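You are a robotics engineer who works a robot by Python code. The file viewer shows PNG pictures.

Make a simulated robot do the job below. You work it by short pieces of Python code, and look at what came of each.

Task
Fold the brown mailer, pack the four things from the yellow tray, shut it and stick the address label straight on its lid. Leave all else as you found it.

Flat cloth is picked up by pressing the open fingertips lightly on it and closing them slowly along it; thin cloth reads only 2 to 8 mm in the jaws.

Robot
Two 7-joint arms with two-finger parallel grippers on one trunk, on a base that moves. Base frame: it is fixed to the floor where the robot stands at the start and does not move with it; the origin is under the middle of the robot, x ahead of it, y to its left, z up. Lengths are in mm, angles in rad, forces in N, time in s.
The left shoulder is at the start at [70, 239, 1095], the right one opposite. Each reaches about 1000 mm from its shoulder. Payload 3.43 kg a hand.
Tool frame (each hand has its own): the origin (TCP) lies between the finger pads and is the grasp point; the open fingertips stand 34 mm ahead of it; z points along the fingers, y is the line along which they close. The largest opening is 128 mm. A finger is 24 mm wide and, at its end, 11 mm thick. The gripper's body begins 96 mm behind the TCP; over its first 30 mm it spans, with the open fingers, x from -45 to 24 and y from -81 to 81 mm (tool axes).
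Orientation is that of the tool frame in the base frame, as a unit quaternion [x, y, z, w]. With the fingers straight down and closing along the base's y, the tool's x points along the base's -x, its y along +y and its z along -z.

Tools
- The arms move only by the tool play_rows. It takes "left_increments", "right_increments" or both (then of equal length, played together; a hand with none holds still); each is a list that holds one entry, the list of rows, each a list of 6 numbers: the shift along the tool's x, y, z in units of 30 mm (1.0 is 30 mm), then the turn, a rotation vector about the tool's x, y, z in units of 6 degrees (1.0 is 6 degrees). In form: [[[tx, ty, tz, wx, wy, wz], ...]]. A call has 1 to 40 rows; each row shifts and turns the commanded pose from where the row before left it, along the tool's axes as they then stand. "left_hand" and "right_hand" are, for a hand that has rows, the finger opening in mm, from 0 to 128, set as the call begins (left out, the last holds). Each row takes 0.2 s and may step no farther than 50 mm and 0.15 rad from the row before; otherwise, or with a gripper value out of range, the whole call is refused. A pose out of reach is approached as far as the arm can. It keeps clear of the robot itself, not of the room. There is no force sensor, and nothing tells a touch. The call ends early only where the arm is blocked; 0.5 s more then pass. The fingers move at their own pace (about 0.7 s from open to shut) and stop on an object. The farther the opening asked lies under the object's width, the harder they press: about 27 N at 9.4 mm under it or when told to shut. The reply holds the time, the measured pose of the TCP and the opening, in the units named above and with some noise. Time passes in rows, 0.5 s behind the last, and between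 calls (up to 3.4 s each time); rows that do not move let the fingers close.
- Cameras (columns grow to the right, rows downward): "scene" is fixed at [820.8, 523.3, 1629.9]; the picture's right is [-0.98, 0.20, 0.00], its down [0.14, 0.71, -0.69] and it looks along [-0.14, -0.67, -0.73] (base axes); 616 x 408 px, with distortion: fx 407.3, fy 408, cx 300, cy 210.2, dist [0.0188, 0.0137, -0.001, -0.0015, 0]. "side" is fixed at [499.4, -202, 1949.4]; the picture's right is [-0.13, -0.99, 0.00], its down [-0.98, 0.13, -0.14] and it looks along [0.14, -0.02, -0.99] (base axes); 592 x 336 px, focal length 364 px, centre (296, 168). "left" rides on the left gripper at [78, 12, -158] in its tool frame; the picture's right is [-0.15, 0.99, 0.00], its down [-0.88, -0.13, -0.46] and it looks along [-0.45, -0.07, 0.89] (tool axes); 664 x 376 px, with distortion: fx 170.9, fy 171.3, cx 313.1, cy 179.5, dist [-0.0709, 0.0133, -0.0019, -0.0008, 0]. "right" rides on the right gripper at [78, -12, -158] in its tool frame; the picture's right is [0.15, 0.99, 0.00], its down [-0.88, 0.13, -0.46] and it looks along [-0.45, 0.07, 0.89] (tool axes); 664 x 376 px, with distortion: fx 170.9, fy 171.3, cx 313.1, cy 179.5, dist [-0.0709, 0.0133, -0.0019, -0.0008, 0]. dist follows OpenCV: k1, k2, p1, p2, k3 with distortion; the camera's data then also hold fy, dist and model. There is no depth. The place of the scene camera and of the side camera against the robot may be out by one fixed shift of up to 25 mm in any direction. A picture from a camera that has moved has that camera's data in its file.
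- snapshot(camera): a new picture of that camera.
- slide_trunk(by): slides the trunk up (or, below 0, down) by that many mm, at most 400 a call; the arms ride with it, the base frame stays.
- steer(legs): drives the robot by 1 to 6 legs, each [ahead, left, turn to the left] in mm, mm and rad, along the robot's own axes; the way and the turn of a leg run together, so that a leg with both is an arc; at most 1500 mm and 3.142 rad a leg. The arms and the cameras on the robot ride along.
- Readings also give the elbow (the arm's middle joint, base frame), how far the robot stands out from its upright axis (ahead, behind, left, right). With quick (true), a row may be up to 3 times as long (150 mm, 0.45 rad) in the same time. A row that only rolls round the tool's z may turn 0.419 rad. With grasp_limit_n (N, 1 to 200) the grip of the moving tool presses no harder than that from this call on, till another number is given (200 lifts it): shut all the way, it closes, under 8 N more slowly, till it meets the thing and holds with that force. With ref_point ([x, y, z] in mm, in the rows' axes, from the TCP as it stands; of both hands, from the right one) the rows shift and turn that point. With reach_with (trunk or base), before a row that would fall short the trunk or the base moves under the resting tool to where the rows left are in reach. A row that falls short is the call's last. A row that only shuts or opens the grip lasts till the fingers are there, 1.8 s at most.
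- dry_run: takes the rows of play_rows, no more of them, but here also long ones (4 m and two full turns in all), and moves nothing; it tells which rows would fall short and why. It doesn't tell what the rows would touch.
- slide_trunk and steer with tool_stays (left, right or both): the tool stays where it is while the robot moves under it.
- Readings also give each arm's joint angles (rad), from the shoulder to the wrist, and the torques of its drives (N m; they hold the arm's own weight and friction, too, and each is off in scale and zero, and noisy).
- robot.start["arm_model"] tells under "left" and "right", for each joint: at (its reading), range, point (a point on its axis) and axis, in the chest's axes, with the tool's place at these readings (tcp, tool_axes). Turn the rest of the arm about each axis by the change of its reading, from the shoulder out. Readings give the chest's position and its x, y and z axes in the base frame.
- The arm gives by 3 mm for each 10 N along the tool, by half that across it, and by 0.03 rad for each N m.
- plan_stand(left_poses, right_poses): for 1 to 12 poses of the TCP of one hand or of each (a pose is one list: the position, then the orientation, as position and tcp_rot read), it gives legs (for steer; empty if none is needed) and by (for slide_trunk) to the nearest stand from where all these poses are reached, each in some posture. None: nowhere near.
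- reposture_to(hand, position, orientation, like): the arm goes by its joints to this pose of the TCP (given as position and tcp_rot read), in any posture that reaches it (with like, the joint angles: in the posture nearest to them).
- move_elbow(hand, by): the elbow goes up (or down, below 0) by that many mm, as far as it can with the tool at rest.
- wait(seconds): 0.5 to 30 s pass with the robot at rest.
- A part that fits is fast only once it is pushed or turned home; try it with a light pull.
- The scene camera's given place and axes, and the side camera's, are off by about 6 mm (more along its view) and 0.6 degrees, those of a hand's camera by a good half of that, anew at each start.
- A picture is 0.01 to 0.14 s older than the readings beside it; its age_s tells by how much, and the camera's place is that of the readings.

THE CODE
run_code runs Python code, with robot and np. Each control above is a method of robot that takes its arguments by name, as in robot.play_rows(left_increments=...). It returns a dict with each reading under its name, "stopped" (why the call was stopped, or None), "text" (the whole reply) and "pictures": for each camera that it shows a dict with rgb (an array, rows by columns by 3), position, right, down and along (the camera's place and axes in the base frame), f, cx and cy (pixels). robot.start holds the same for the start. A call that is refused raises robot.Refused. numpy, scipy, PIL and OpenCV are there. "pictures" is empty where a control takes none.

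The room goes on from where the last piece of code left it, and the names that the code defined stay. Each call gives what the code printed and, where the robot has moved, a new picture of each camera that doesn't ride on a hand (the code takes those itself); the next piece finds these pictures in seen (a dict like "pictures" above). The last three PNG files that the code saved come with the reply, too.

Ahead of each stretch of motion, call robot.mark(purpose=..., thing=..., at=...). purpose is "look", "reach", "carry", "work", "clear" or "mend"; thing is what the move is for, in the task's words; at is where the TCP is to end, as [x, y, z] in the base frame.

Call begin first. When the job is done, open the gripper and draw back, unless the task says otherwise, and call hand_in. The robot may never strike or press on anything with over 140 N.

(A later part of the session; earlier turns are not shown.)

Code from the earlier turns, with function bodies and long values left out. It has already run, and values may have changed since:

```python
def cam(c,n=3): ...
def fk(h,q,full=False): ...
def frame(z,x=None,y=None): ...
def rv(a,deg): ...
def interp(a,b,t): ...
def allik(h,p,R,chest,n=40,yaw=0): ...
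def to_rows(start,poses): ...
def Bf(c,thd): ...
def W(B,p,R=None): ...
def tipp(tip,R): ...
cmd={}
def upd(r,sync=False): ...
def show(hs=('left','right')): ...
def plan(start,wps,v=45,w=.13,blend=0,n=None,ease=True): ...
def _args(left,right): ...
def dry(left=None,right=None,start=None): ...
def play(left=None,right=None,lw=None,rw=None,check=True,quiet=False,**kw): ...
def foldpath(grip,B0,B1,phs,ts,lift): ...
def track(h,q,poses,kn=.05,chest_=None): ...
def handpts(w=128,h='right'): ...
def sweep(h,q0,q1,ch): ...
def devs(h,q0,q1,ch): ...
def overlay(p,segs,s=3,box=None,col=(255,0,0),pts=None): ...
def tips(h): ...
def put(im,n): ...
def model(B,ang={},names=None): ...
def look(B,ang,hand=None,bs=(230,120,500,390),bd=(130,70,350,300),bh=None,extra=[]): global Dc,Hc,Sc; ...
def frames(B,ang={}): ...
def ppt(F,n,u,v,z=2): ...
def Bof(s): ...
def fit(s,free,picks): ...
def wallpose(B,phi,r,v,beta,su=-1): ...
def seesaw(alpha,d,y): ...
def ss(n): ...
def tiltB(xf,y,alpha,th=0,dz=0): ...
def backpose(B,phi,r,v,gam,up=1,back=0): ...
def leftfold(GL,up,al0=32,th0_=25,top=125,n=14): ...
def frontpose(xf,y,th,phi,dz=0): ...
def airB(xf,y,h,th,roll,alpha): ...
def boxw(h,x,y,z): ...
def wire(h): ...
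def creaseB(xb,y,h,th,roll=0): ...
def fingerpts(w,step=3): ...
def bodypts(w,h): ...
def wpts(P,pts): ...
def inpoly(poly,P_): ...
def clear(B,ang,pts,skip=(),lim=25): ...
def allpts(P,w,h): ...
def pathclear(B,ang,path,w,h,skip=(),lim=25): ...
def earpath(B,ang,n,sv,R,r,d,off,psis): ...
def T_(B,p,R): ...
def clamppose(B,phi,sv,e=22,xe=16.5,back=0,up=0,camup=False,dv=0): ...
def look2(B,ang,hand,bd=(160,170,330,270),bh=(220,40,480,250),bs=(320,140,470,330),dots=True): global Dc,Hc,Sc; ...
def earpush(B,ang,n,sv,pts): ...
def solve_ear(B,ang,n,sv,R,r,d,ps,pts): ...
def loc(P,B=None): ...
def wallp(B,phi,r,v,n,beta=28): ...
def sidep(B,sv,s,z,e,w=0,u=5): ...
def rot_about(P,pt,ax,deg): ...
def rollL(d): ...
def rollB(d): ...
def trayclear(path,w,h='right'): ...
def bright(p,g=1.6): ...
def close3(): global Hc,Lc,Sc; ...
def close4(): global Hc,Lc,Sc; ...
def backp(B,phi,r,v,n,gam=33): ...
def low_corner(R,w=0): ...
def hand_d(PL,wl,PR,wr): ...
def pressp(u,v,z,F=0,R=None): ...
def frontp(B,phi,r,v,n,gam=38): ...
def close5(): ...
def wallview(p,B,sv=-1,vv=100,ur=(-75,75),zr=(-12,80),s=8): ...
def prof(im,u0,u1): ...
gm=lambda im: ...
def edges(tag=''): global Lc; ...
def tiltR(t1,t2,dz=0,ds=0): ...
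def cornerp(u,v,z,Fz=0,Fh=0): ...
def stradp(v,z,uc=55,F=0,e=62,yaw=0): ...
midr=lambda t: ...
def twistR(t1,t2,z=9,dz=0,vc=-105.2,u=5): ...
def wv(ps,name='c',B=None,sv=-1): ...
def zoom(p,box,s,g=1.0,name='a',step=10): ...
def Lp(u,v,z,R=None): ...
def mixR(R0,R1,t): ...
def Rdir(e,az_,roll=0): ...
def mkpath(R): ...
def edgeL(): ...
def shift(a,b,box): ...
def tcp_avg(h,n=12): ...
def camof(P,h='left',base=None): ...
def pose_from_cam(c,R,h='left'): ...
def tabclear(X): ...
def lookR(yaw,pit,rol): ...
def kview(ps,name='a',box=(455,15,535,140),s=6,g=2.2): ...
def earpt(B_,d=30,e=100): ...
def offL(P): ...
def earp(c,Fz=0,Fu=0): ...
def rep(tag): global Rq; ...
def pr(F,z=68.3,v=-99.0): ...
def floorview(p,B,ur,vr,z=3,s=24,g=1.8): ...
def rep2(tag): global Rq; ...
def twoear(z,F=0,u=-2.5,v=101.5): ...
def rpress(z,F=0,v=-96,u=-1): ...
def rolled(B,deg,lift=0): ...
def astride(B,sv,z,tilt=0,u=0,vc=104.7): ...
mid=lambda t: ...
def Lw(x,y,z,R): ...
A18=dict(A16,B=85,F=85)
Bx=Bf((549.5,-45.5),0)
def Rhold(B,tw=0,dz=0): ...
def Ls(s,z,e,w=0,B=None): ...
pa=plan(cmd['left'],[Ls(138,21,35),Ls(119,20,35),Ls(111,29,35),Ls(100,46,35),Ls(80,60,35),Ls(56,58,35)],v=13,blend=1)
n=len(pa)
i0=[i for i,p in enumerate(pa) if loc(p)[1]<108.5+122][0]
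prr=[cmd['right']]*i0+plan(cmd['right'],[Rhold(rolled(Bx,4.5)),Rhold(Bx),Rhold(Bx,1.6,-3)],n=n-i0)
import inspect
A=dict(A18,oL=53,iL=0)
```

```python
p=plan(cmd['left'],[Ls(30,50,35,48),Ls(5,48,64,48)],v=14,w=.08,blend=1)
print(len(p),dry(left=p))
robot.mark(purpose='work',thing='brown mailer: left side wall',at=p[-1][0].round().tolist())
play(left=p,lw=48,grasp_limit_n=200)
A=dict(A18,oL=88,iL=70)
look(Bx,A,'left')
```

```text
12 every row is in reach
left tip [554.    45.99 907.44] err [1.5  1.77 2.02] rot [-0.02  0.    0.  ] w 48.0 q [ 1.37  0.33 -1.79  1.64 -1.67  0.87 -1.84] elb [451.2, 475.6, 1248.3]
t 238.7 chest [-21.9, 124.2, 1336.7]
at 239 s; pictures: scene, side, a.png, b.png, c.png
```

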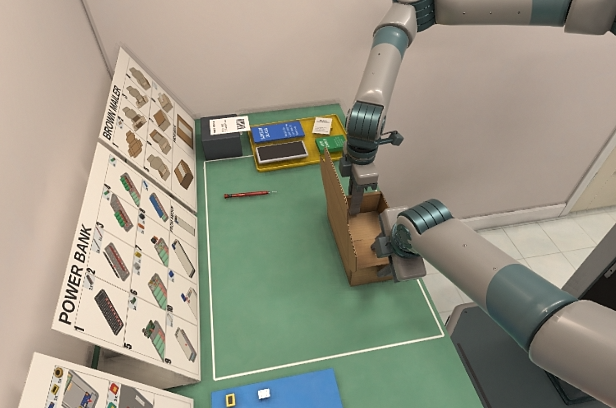

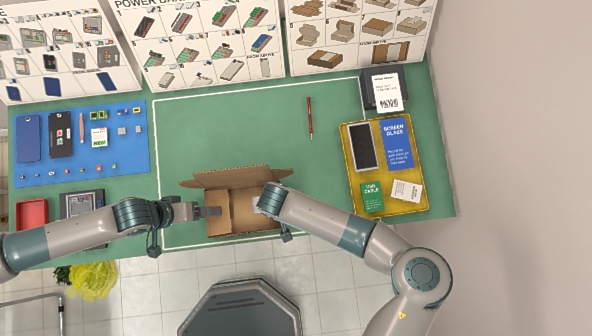

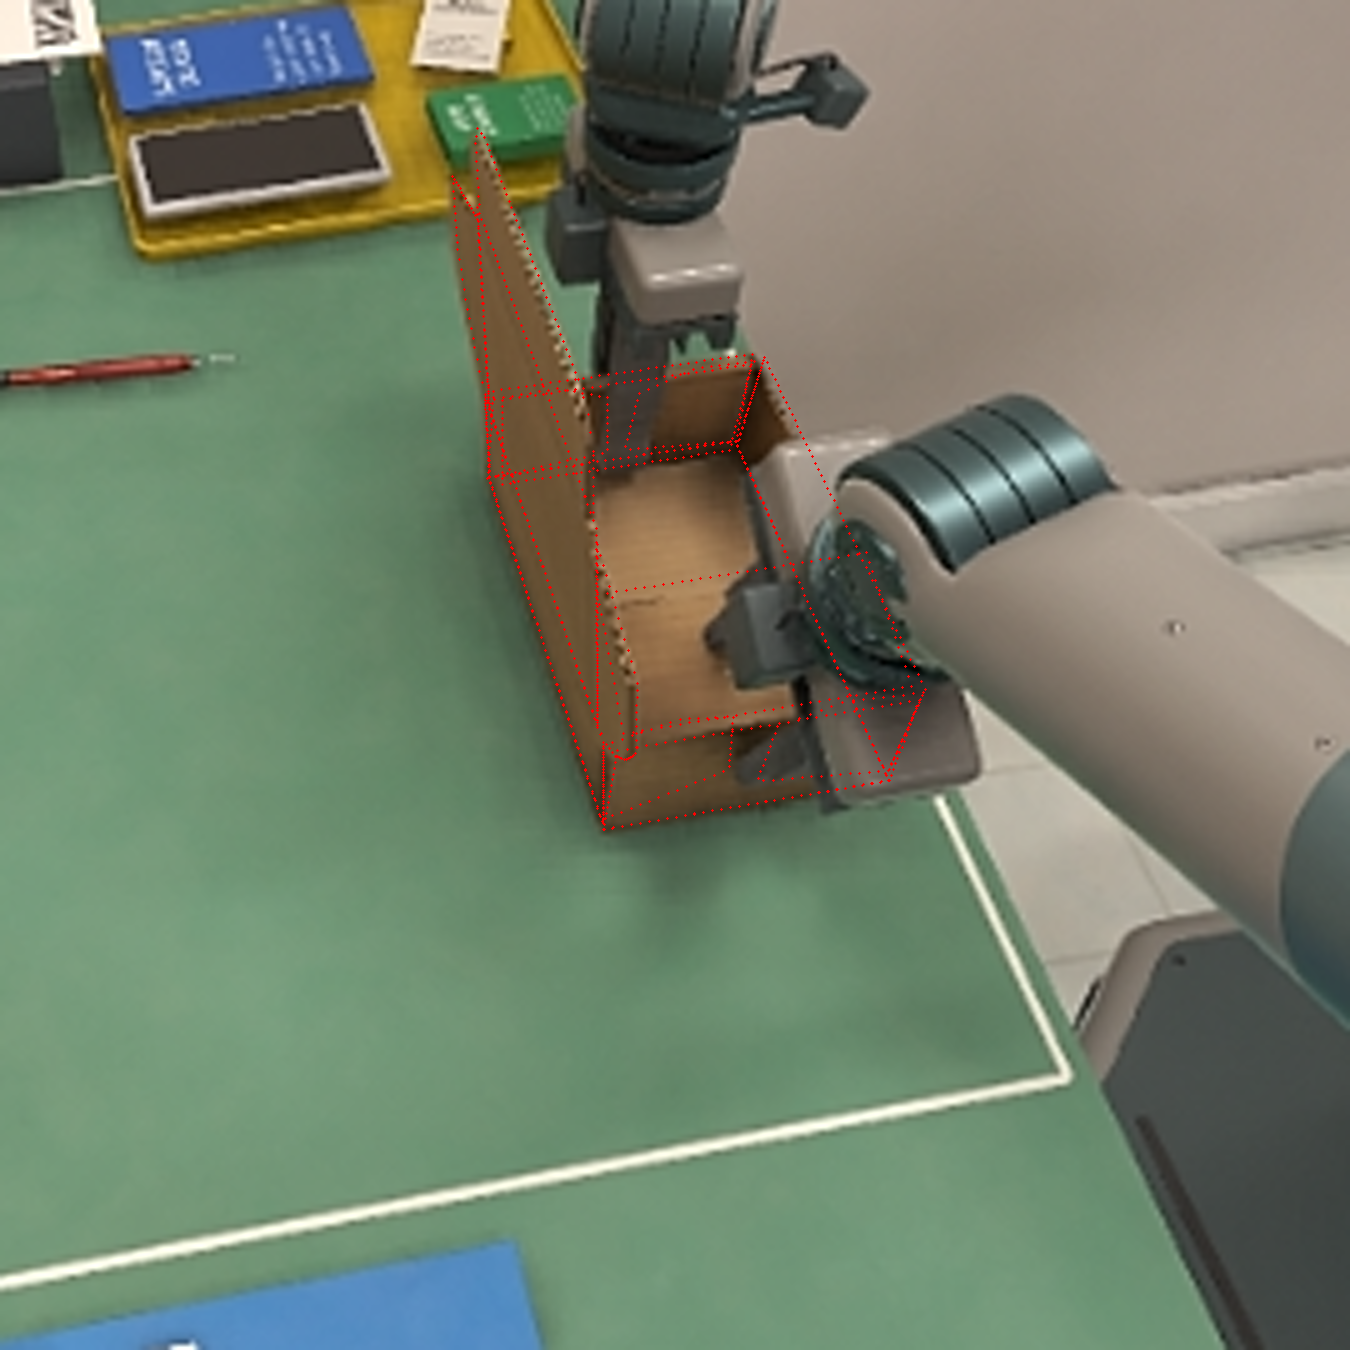

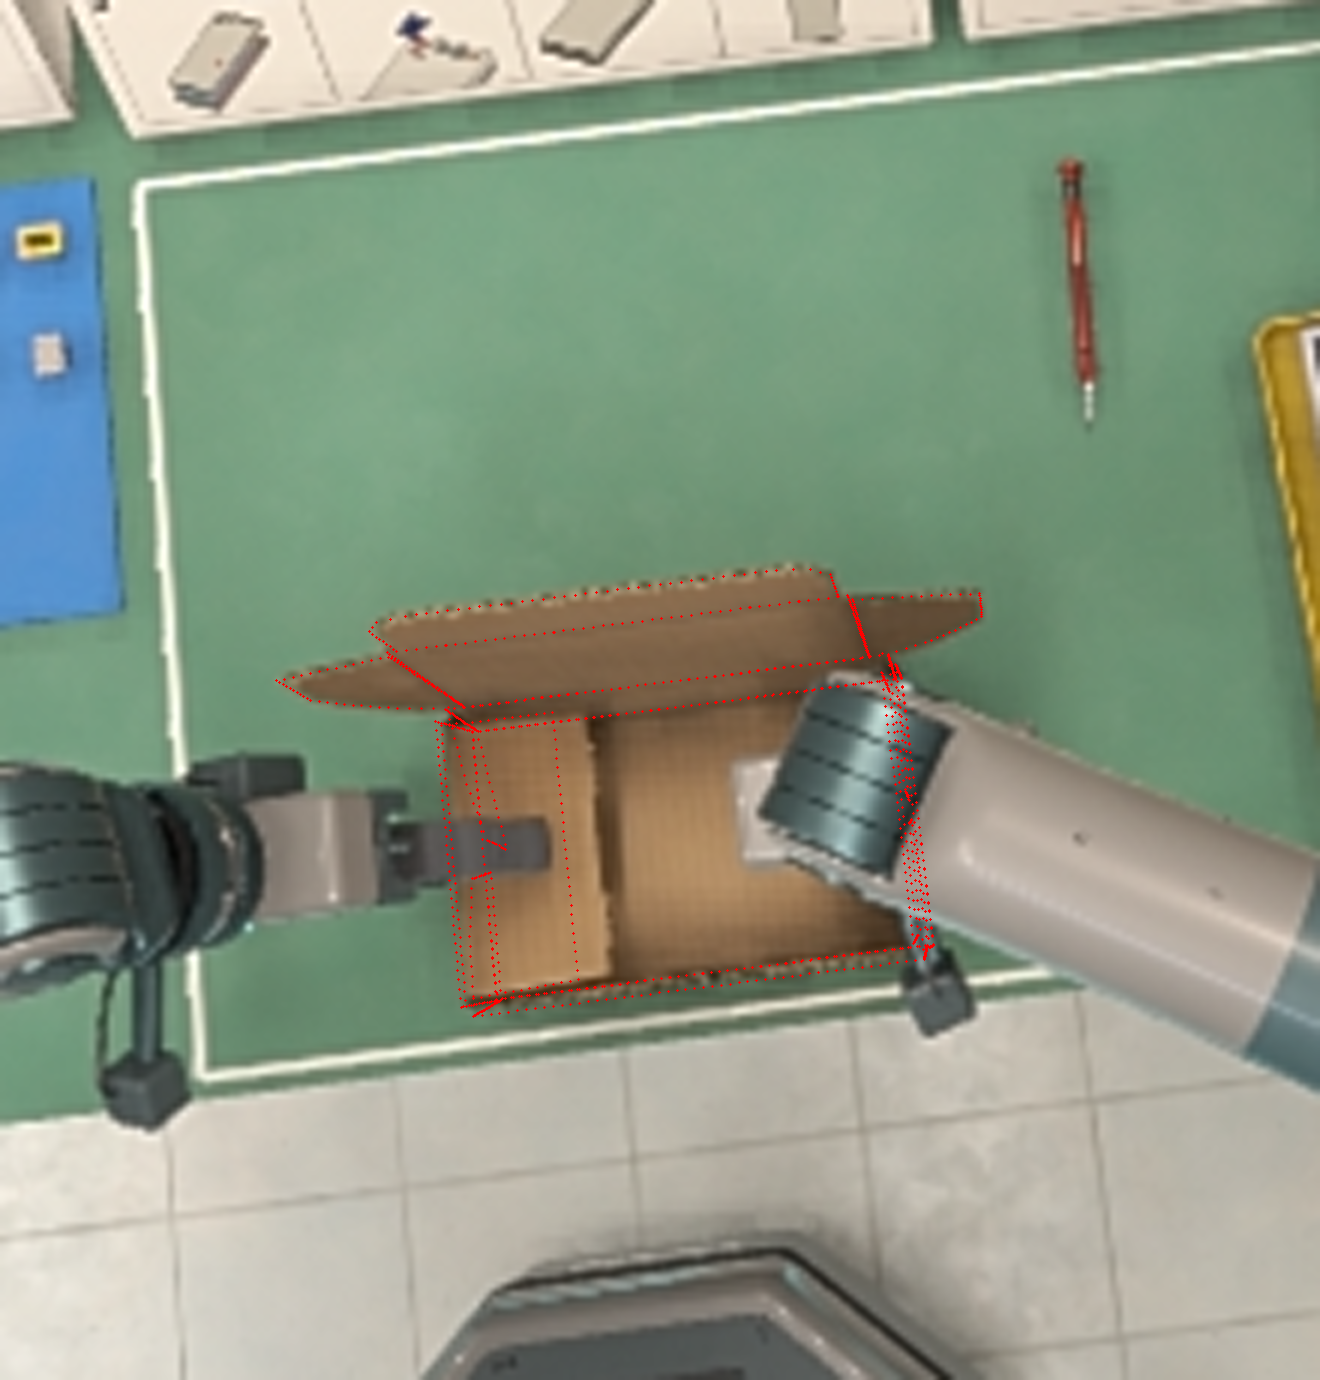

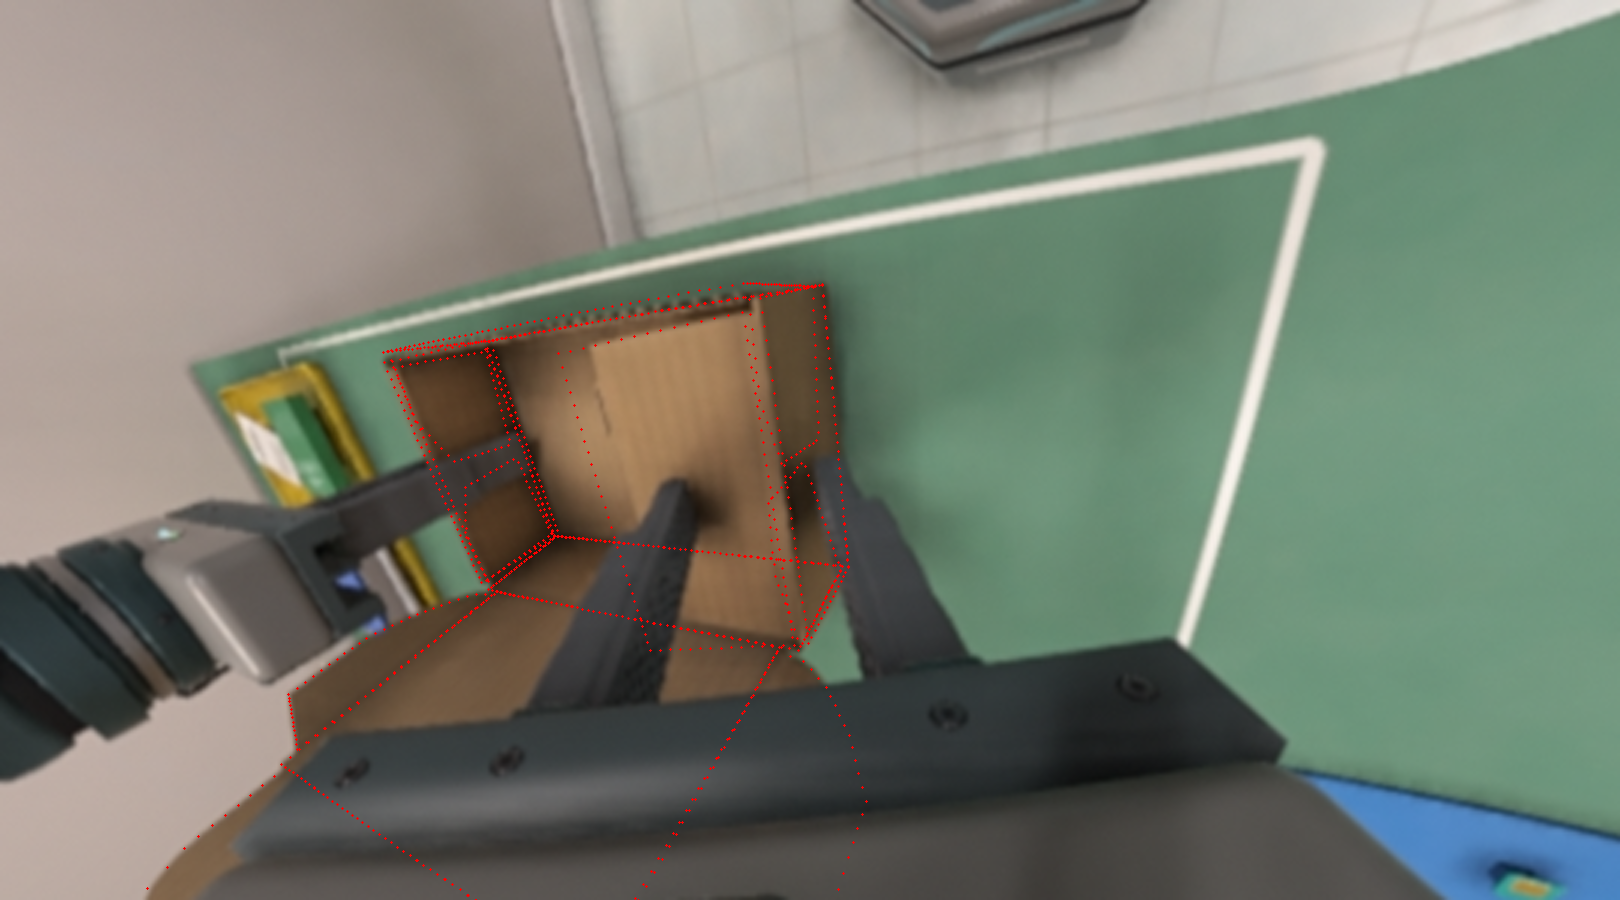

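```python
p=plan(cmd['left'],[Ls(4,49,72,40),Ls(6,47,82,40),Ls(6,42,90,40)],v=8,w=.07,blend=1)
print(len(p),dry(left=p))
robot.mark(purpose='work',thing='brown mailer: left inner wall',at=p[-1][0].round().tolist())
play(left=p,lw=40)
A=dict(A18,oL=90,iL=125)
look(Bx,A,'left',bh=(150,40,480,280))
```

```text
9 every row is in reach
left tip [551.97  48.53 890.9 ] err [-0.6  1.8  2. ] rot [-0.11 -0.11  0.11] w 40.2 q [ 1.48  0.05 -1.93  1.45 -1.63  1.2  -1.71] elb [467.0, 357.5, 1285.5]
t 241.0 chest [-21.7, 123.8, 1335.0]
at 241 s; pictures: scene, side, a.png, b.png, c.png
```

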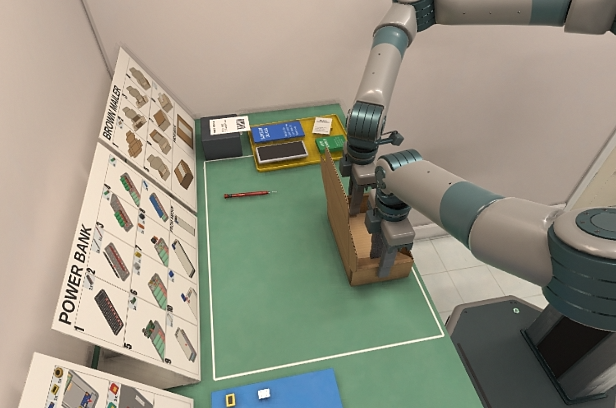

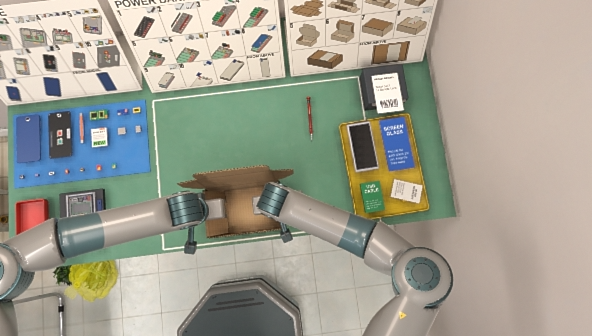

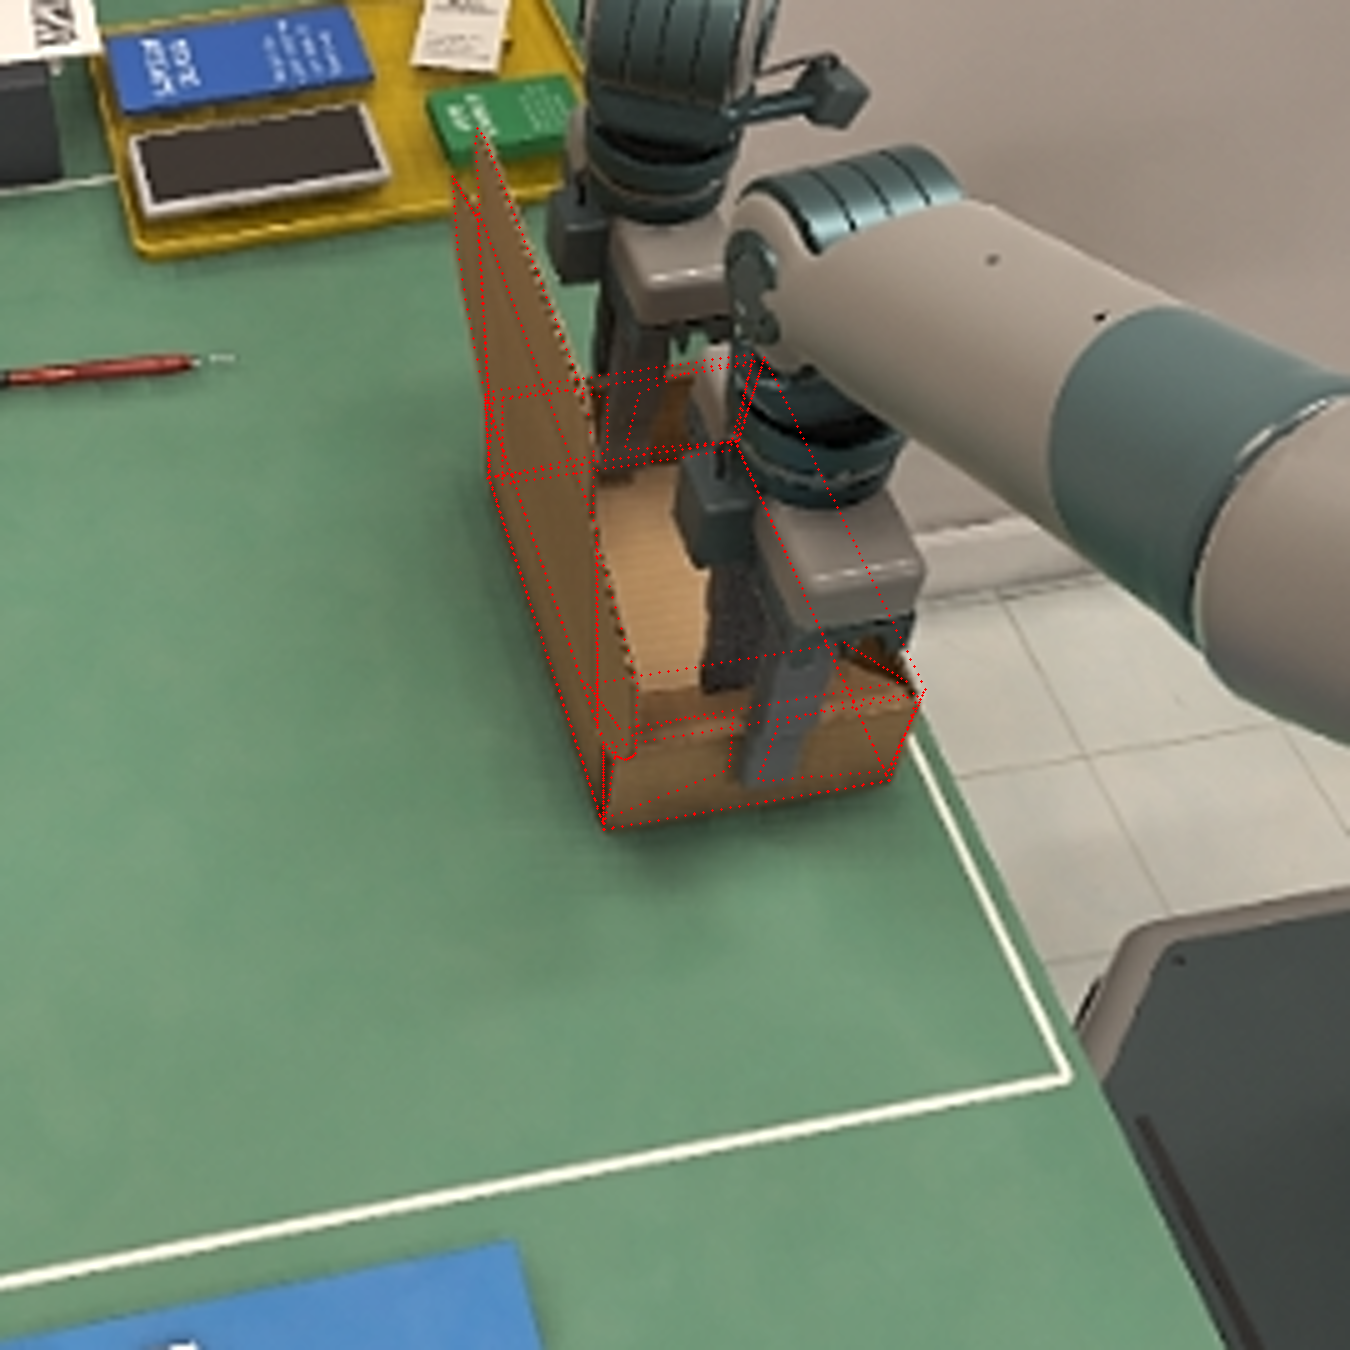

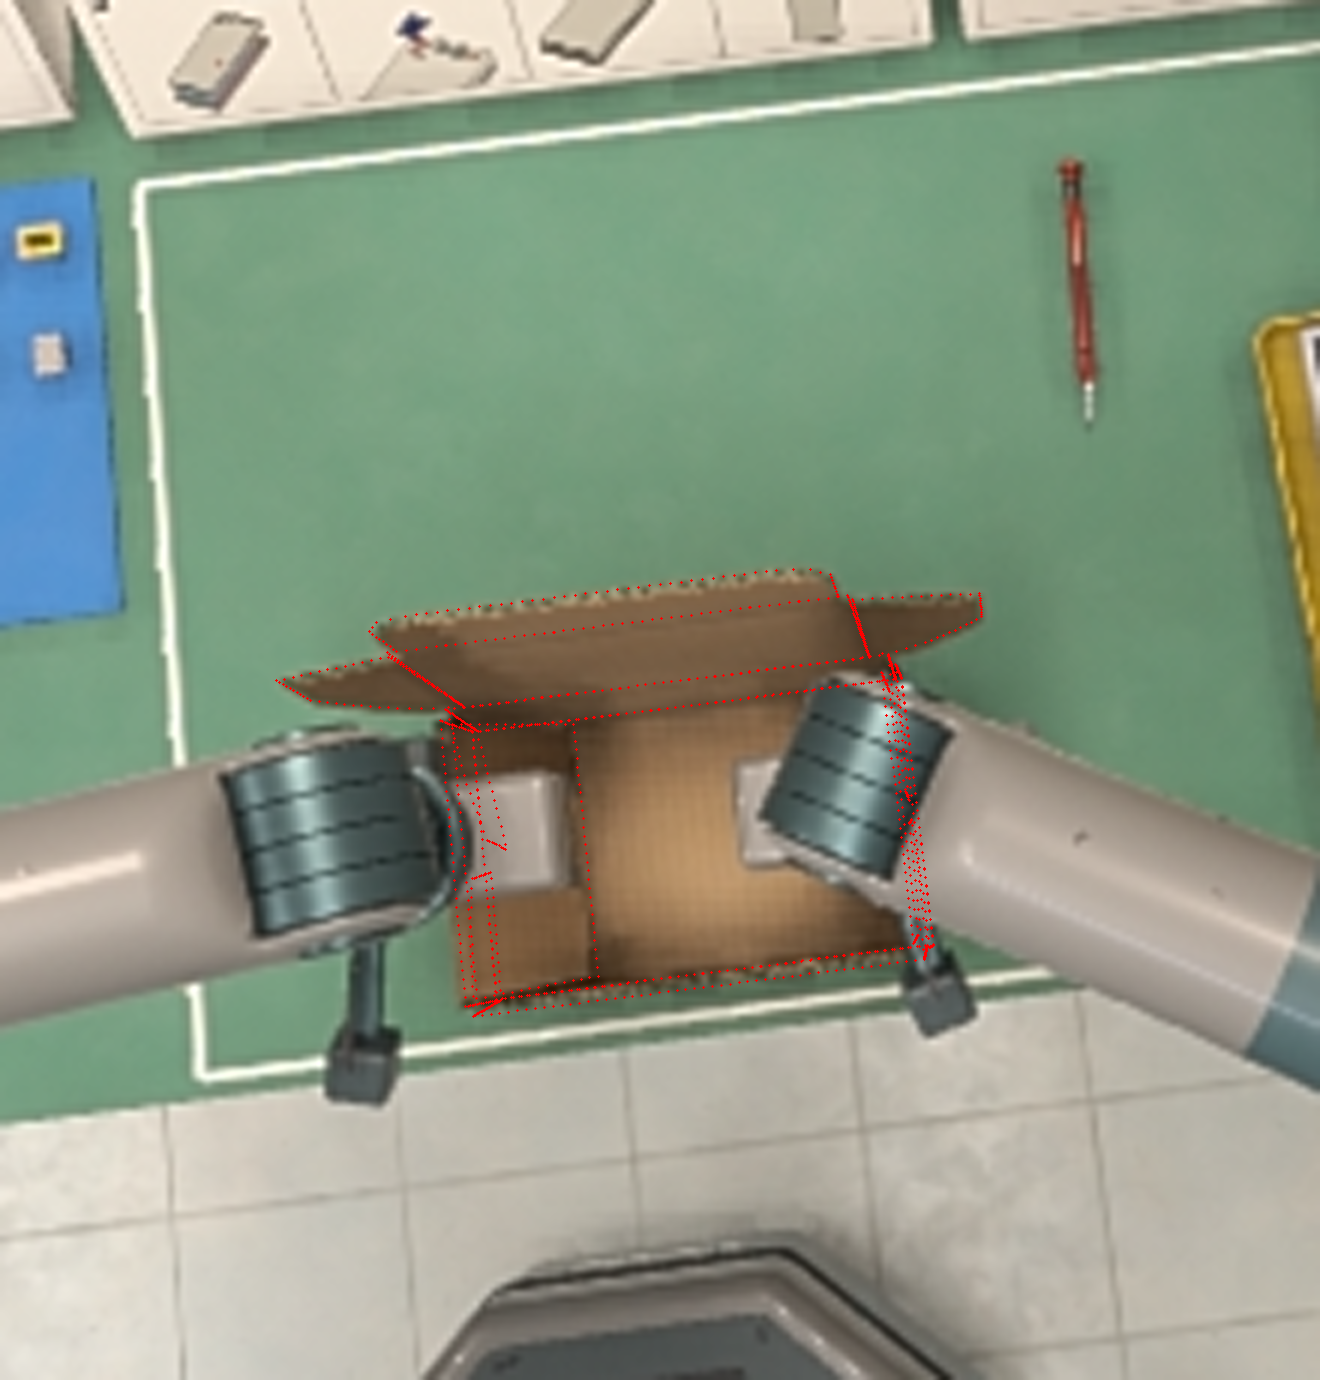

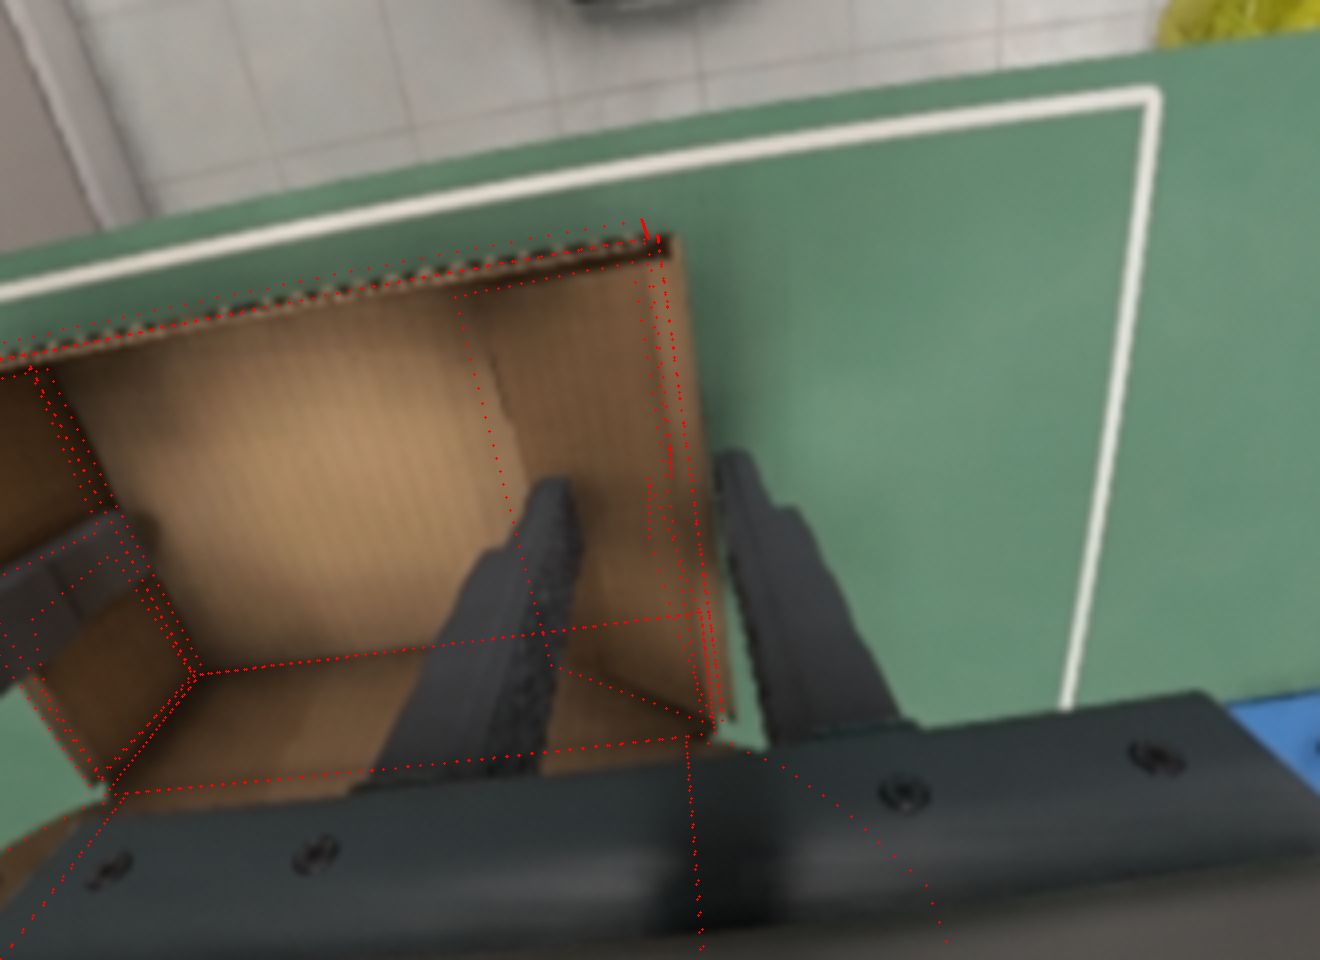

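```python
def Lhold(z,u=3,tw=0,vc=104.7,B=None):
    B=B or Bx
    P=astride(B,1,z,u=u,vc=vc); return (P[0]+[0,-2.0,-1.8],rv(B[1][:,0],tw)@P[1])
p=plan(cmd['left'],[Ls(5.5,28,90,40),Lhold(22,vc=101)],v=7,w=.07,blend=1)
robot.mark(purpose='work',thing='brown mailer: left inner wall',at=Lhold(13)[0].round().tolist())
play(left=p,lw=40)
A=dict(A18,oL=86,iL=160)
look(Bx,A,'left',bh=(150,40,480,280))
```

```text
left tip [553.5   56.06 871.5 ] err [1.  2.7 2.6] rot [-0.23  0.    0.11] w 40.6 q [ 1.45  0.06 -1.94  1.44 -1.65  1.18 -1.72] elb [470.0, 358.3, 1273.9]
t 242.6 chest [-21.7, 124.0, 1335.1]
at 243 s; pictures: scene, side, a.png, b.png, c.png
```

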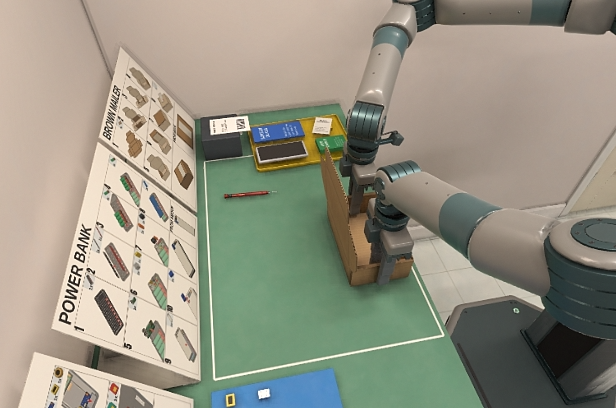

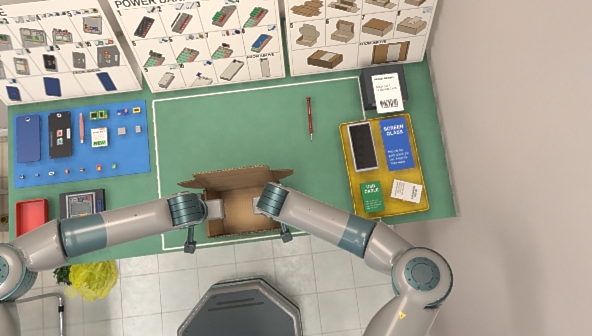

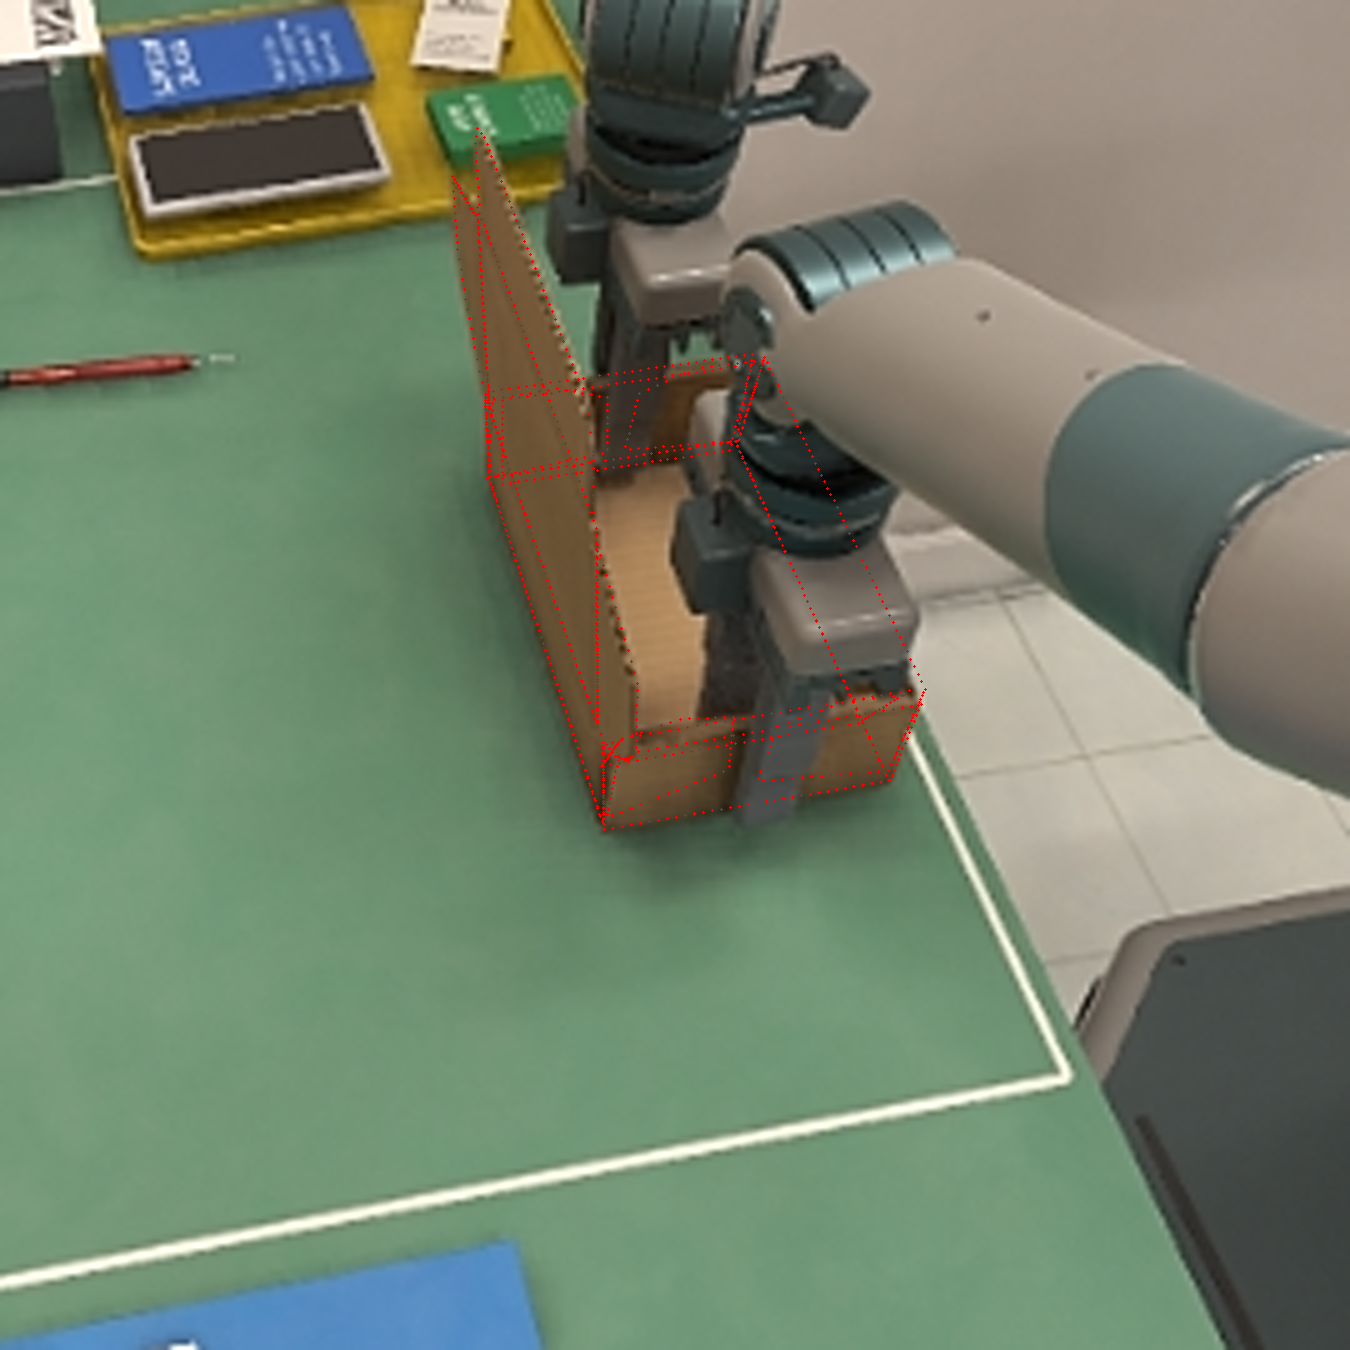

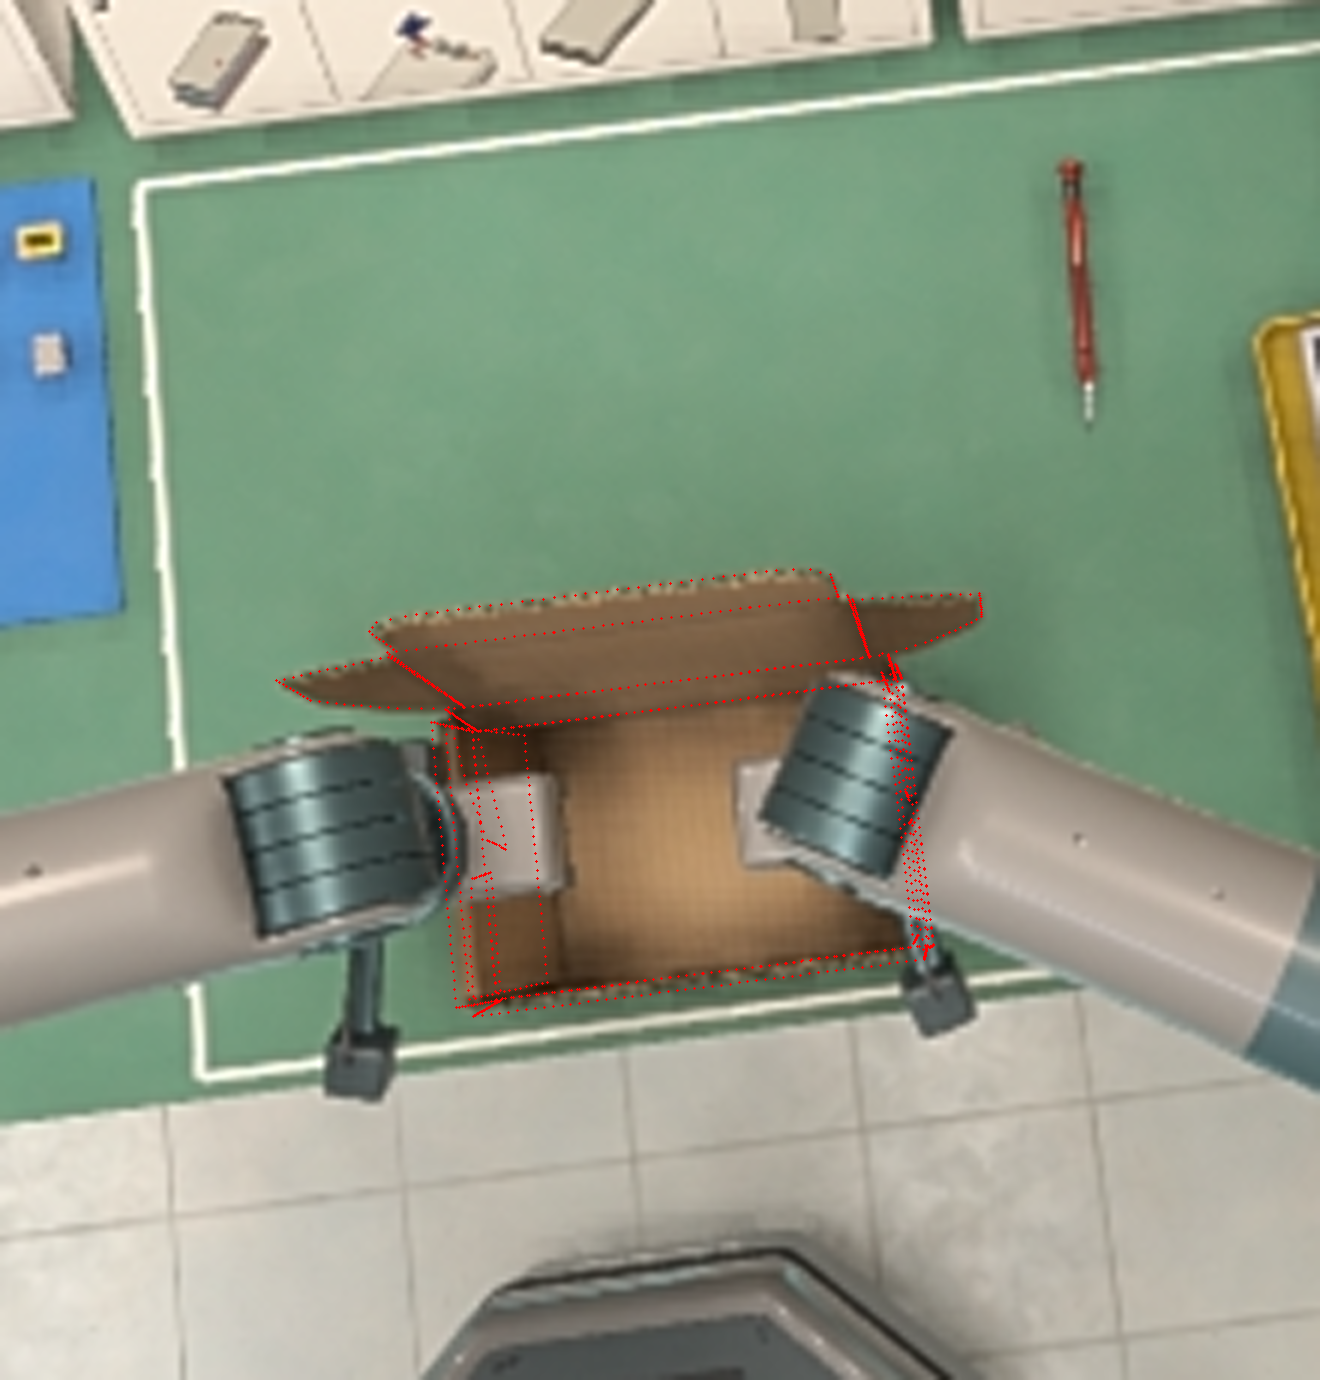

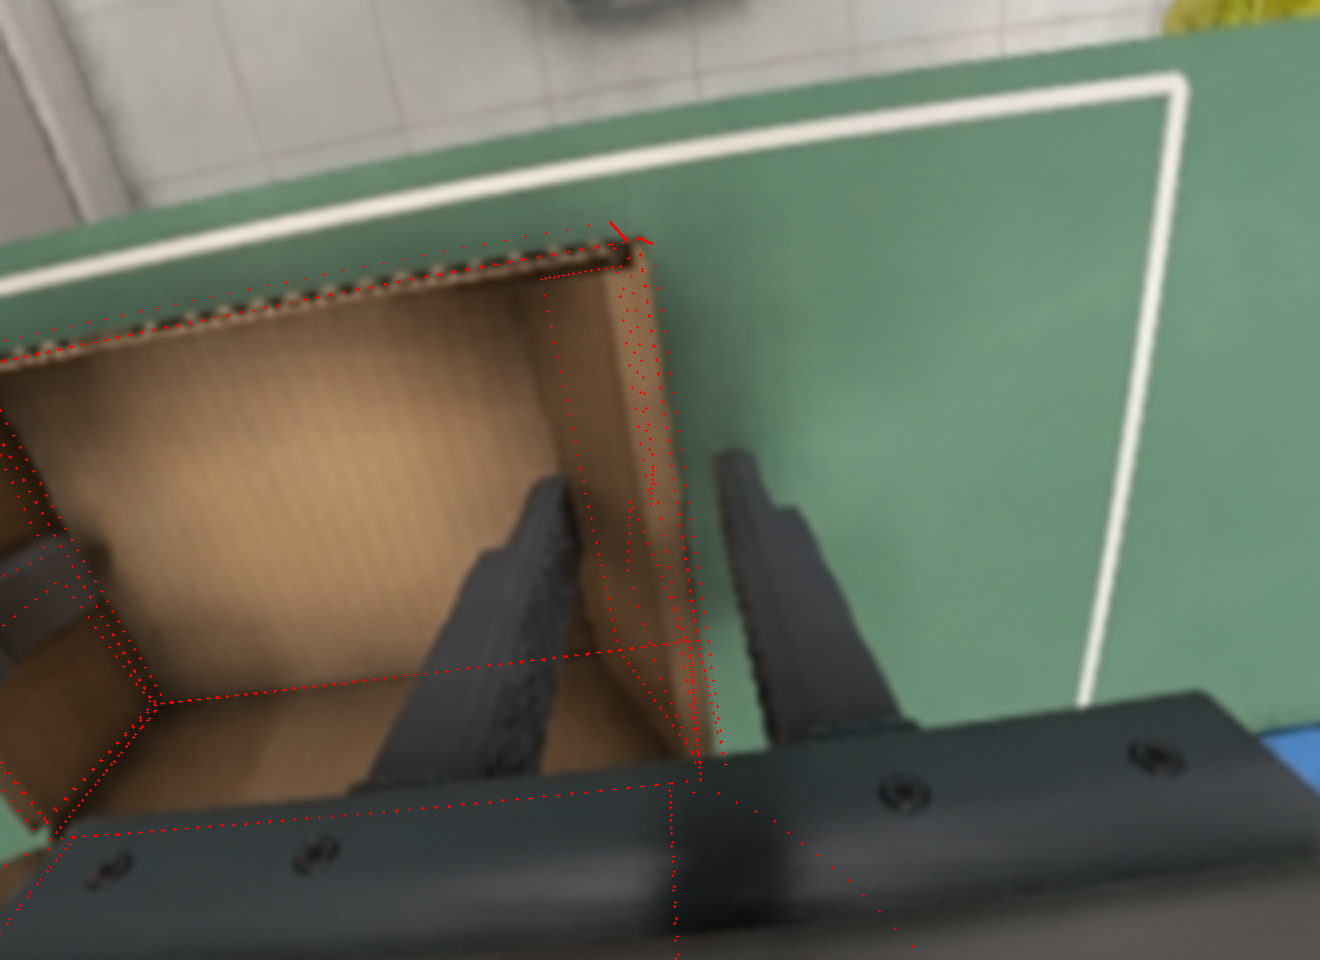

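```python
p=plan(cmd['left'],[Lhold(17)],v=3,w=.07,n=3)+[Lhold(17)]*2+plan(Lhold(17),[Lhold(10)],v=2.5,w=.07)
robot.mark(purpose='work',thing='brown mailer: left inner wall',at=Lhold(10)[0].round().tolist())
play(left=p,lw=0,grasp_limit_n=200); show(['right'])
A=dict(A18,oL=90,iL=180,F=88)
look(Bx,A,'left',bh=(150,40,480,280))
```

```text
left tip [553.34  60.4  870.8 ] err [ 0.7  3.  13.9] rot [ 0.34 -0.23 -0.11] w 8.7 q [ 1.45  0.06 -1.95  1.43 -1.65  1.18 -1.73] elb [469.3, 359.6, 1272.6]
t 244.9 chest [-24.1, 124.7, 1336.7]
right tip [ 549.77 -149.08  862.  ] err [-0.8  0.1  2.3] rot [ 0.8  -0.46 -0.11] w 8.9 q [ 1.38  0.79 -1.85  1.76  1.33 -1.2   1.04] elb [361.4, -395.0, 1265.2]
t 244.9 chest [-24.1, 124.7, 1336.7]
at 245 s; pictures: scene, side, a.png, b.png, c.png
```

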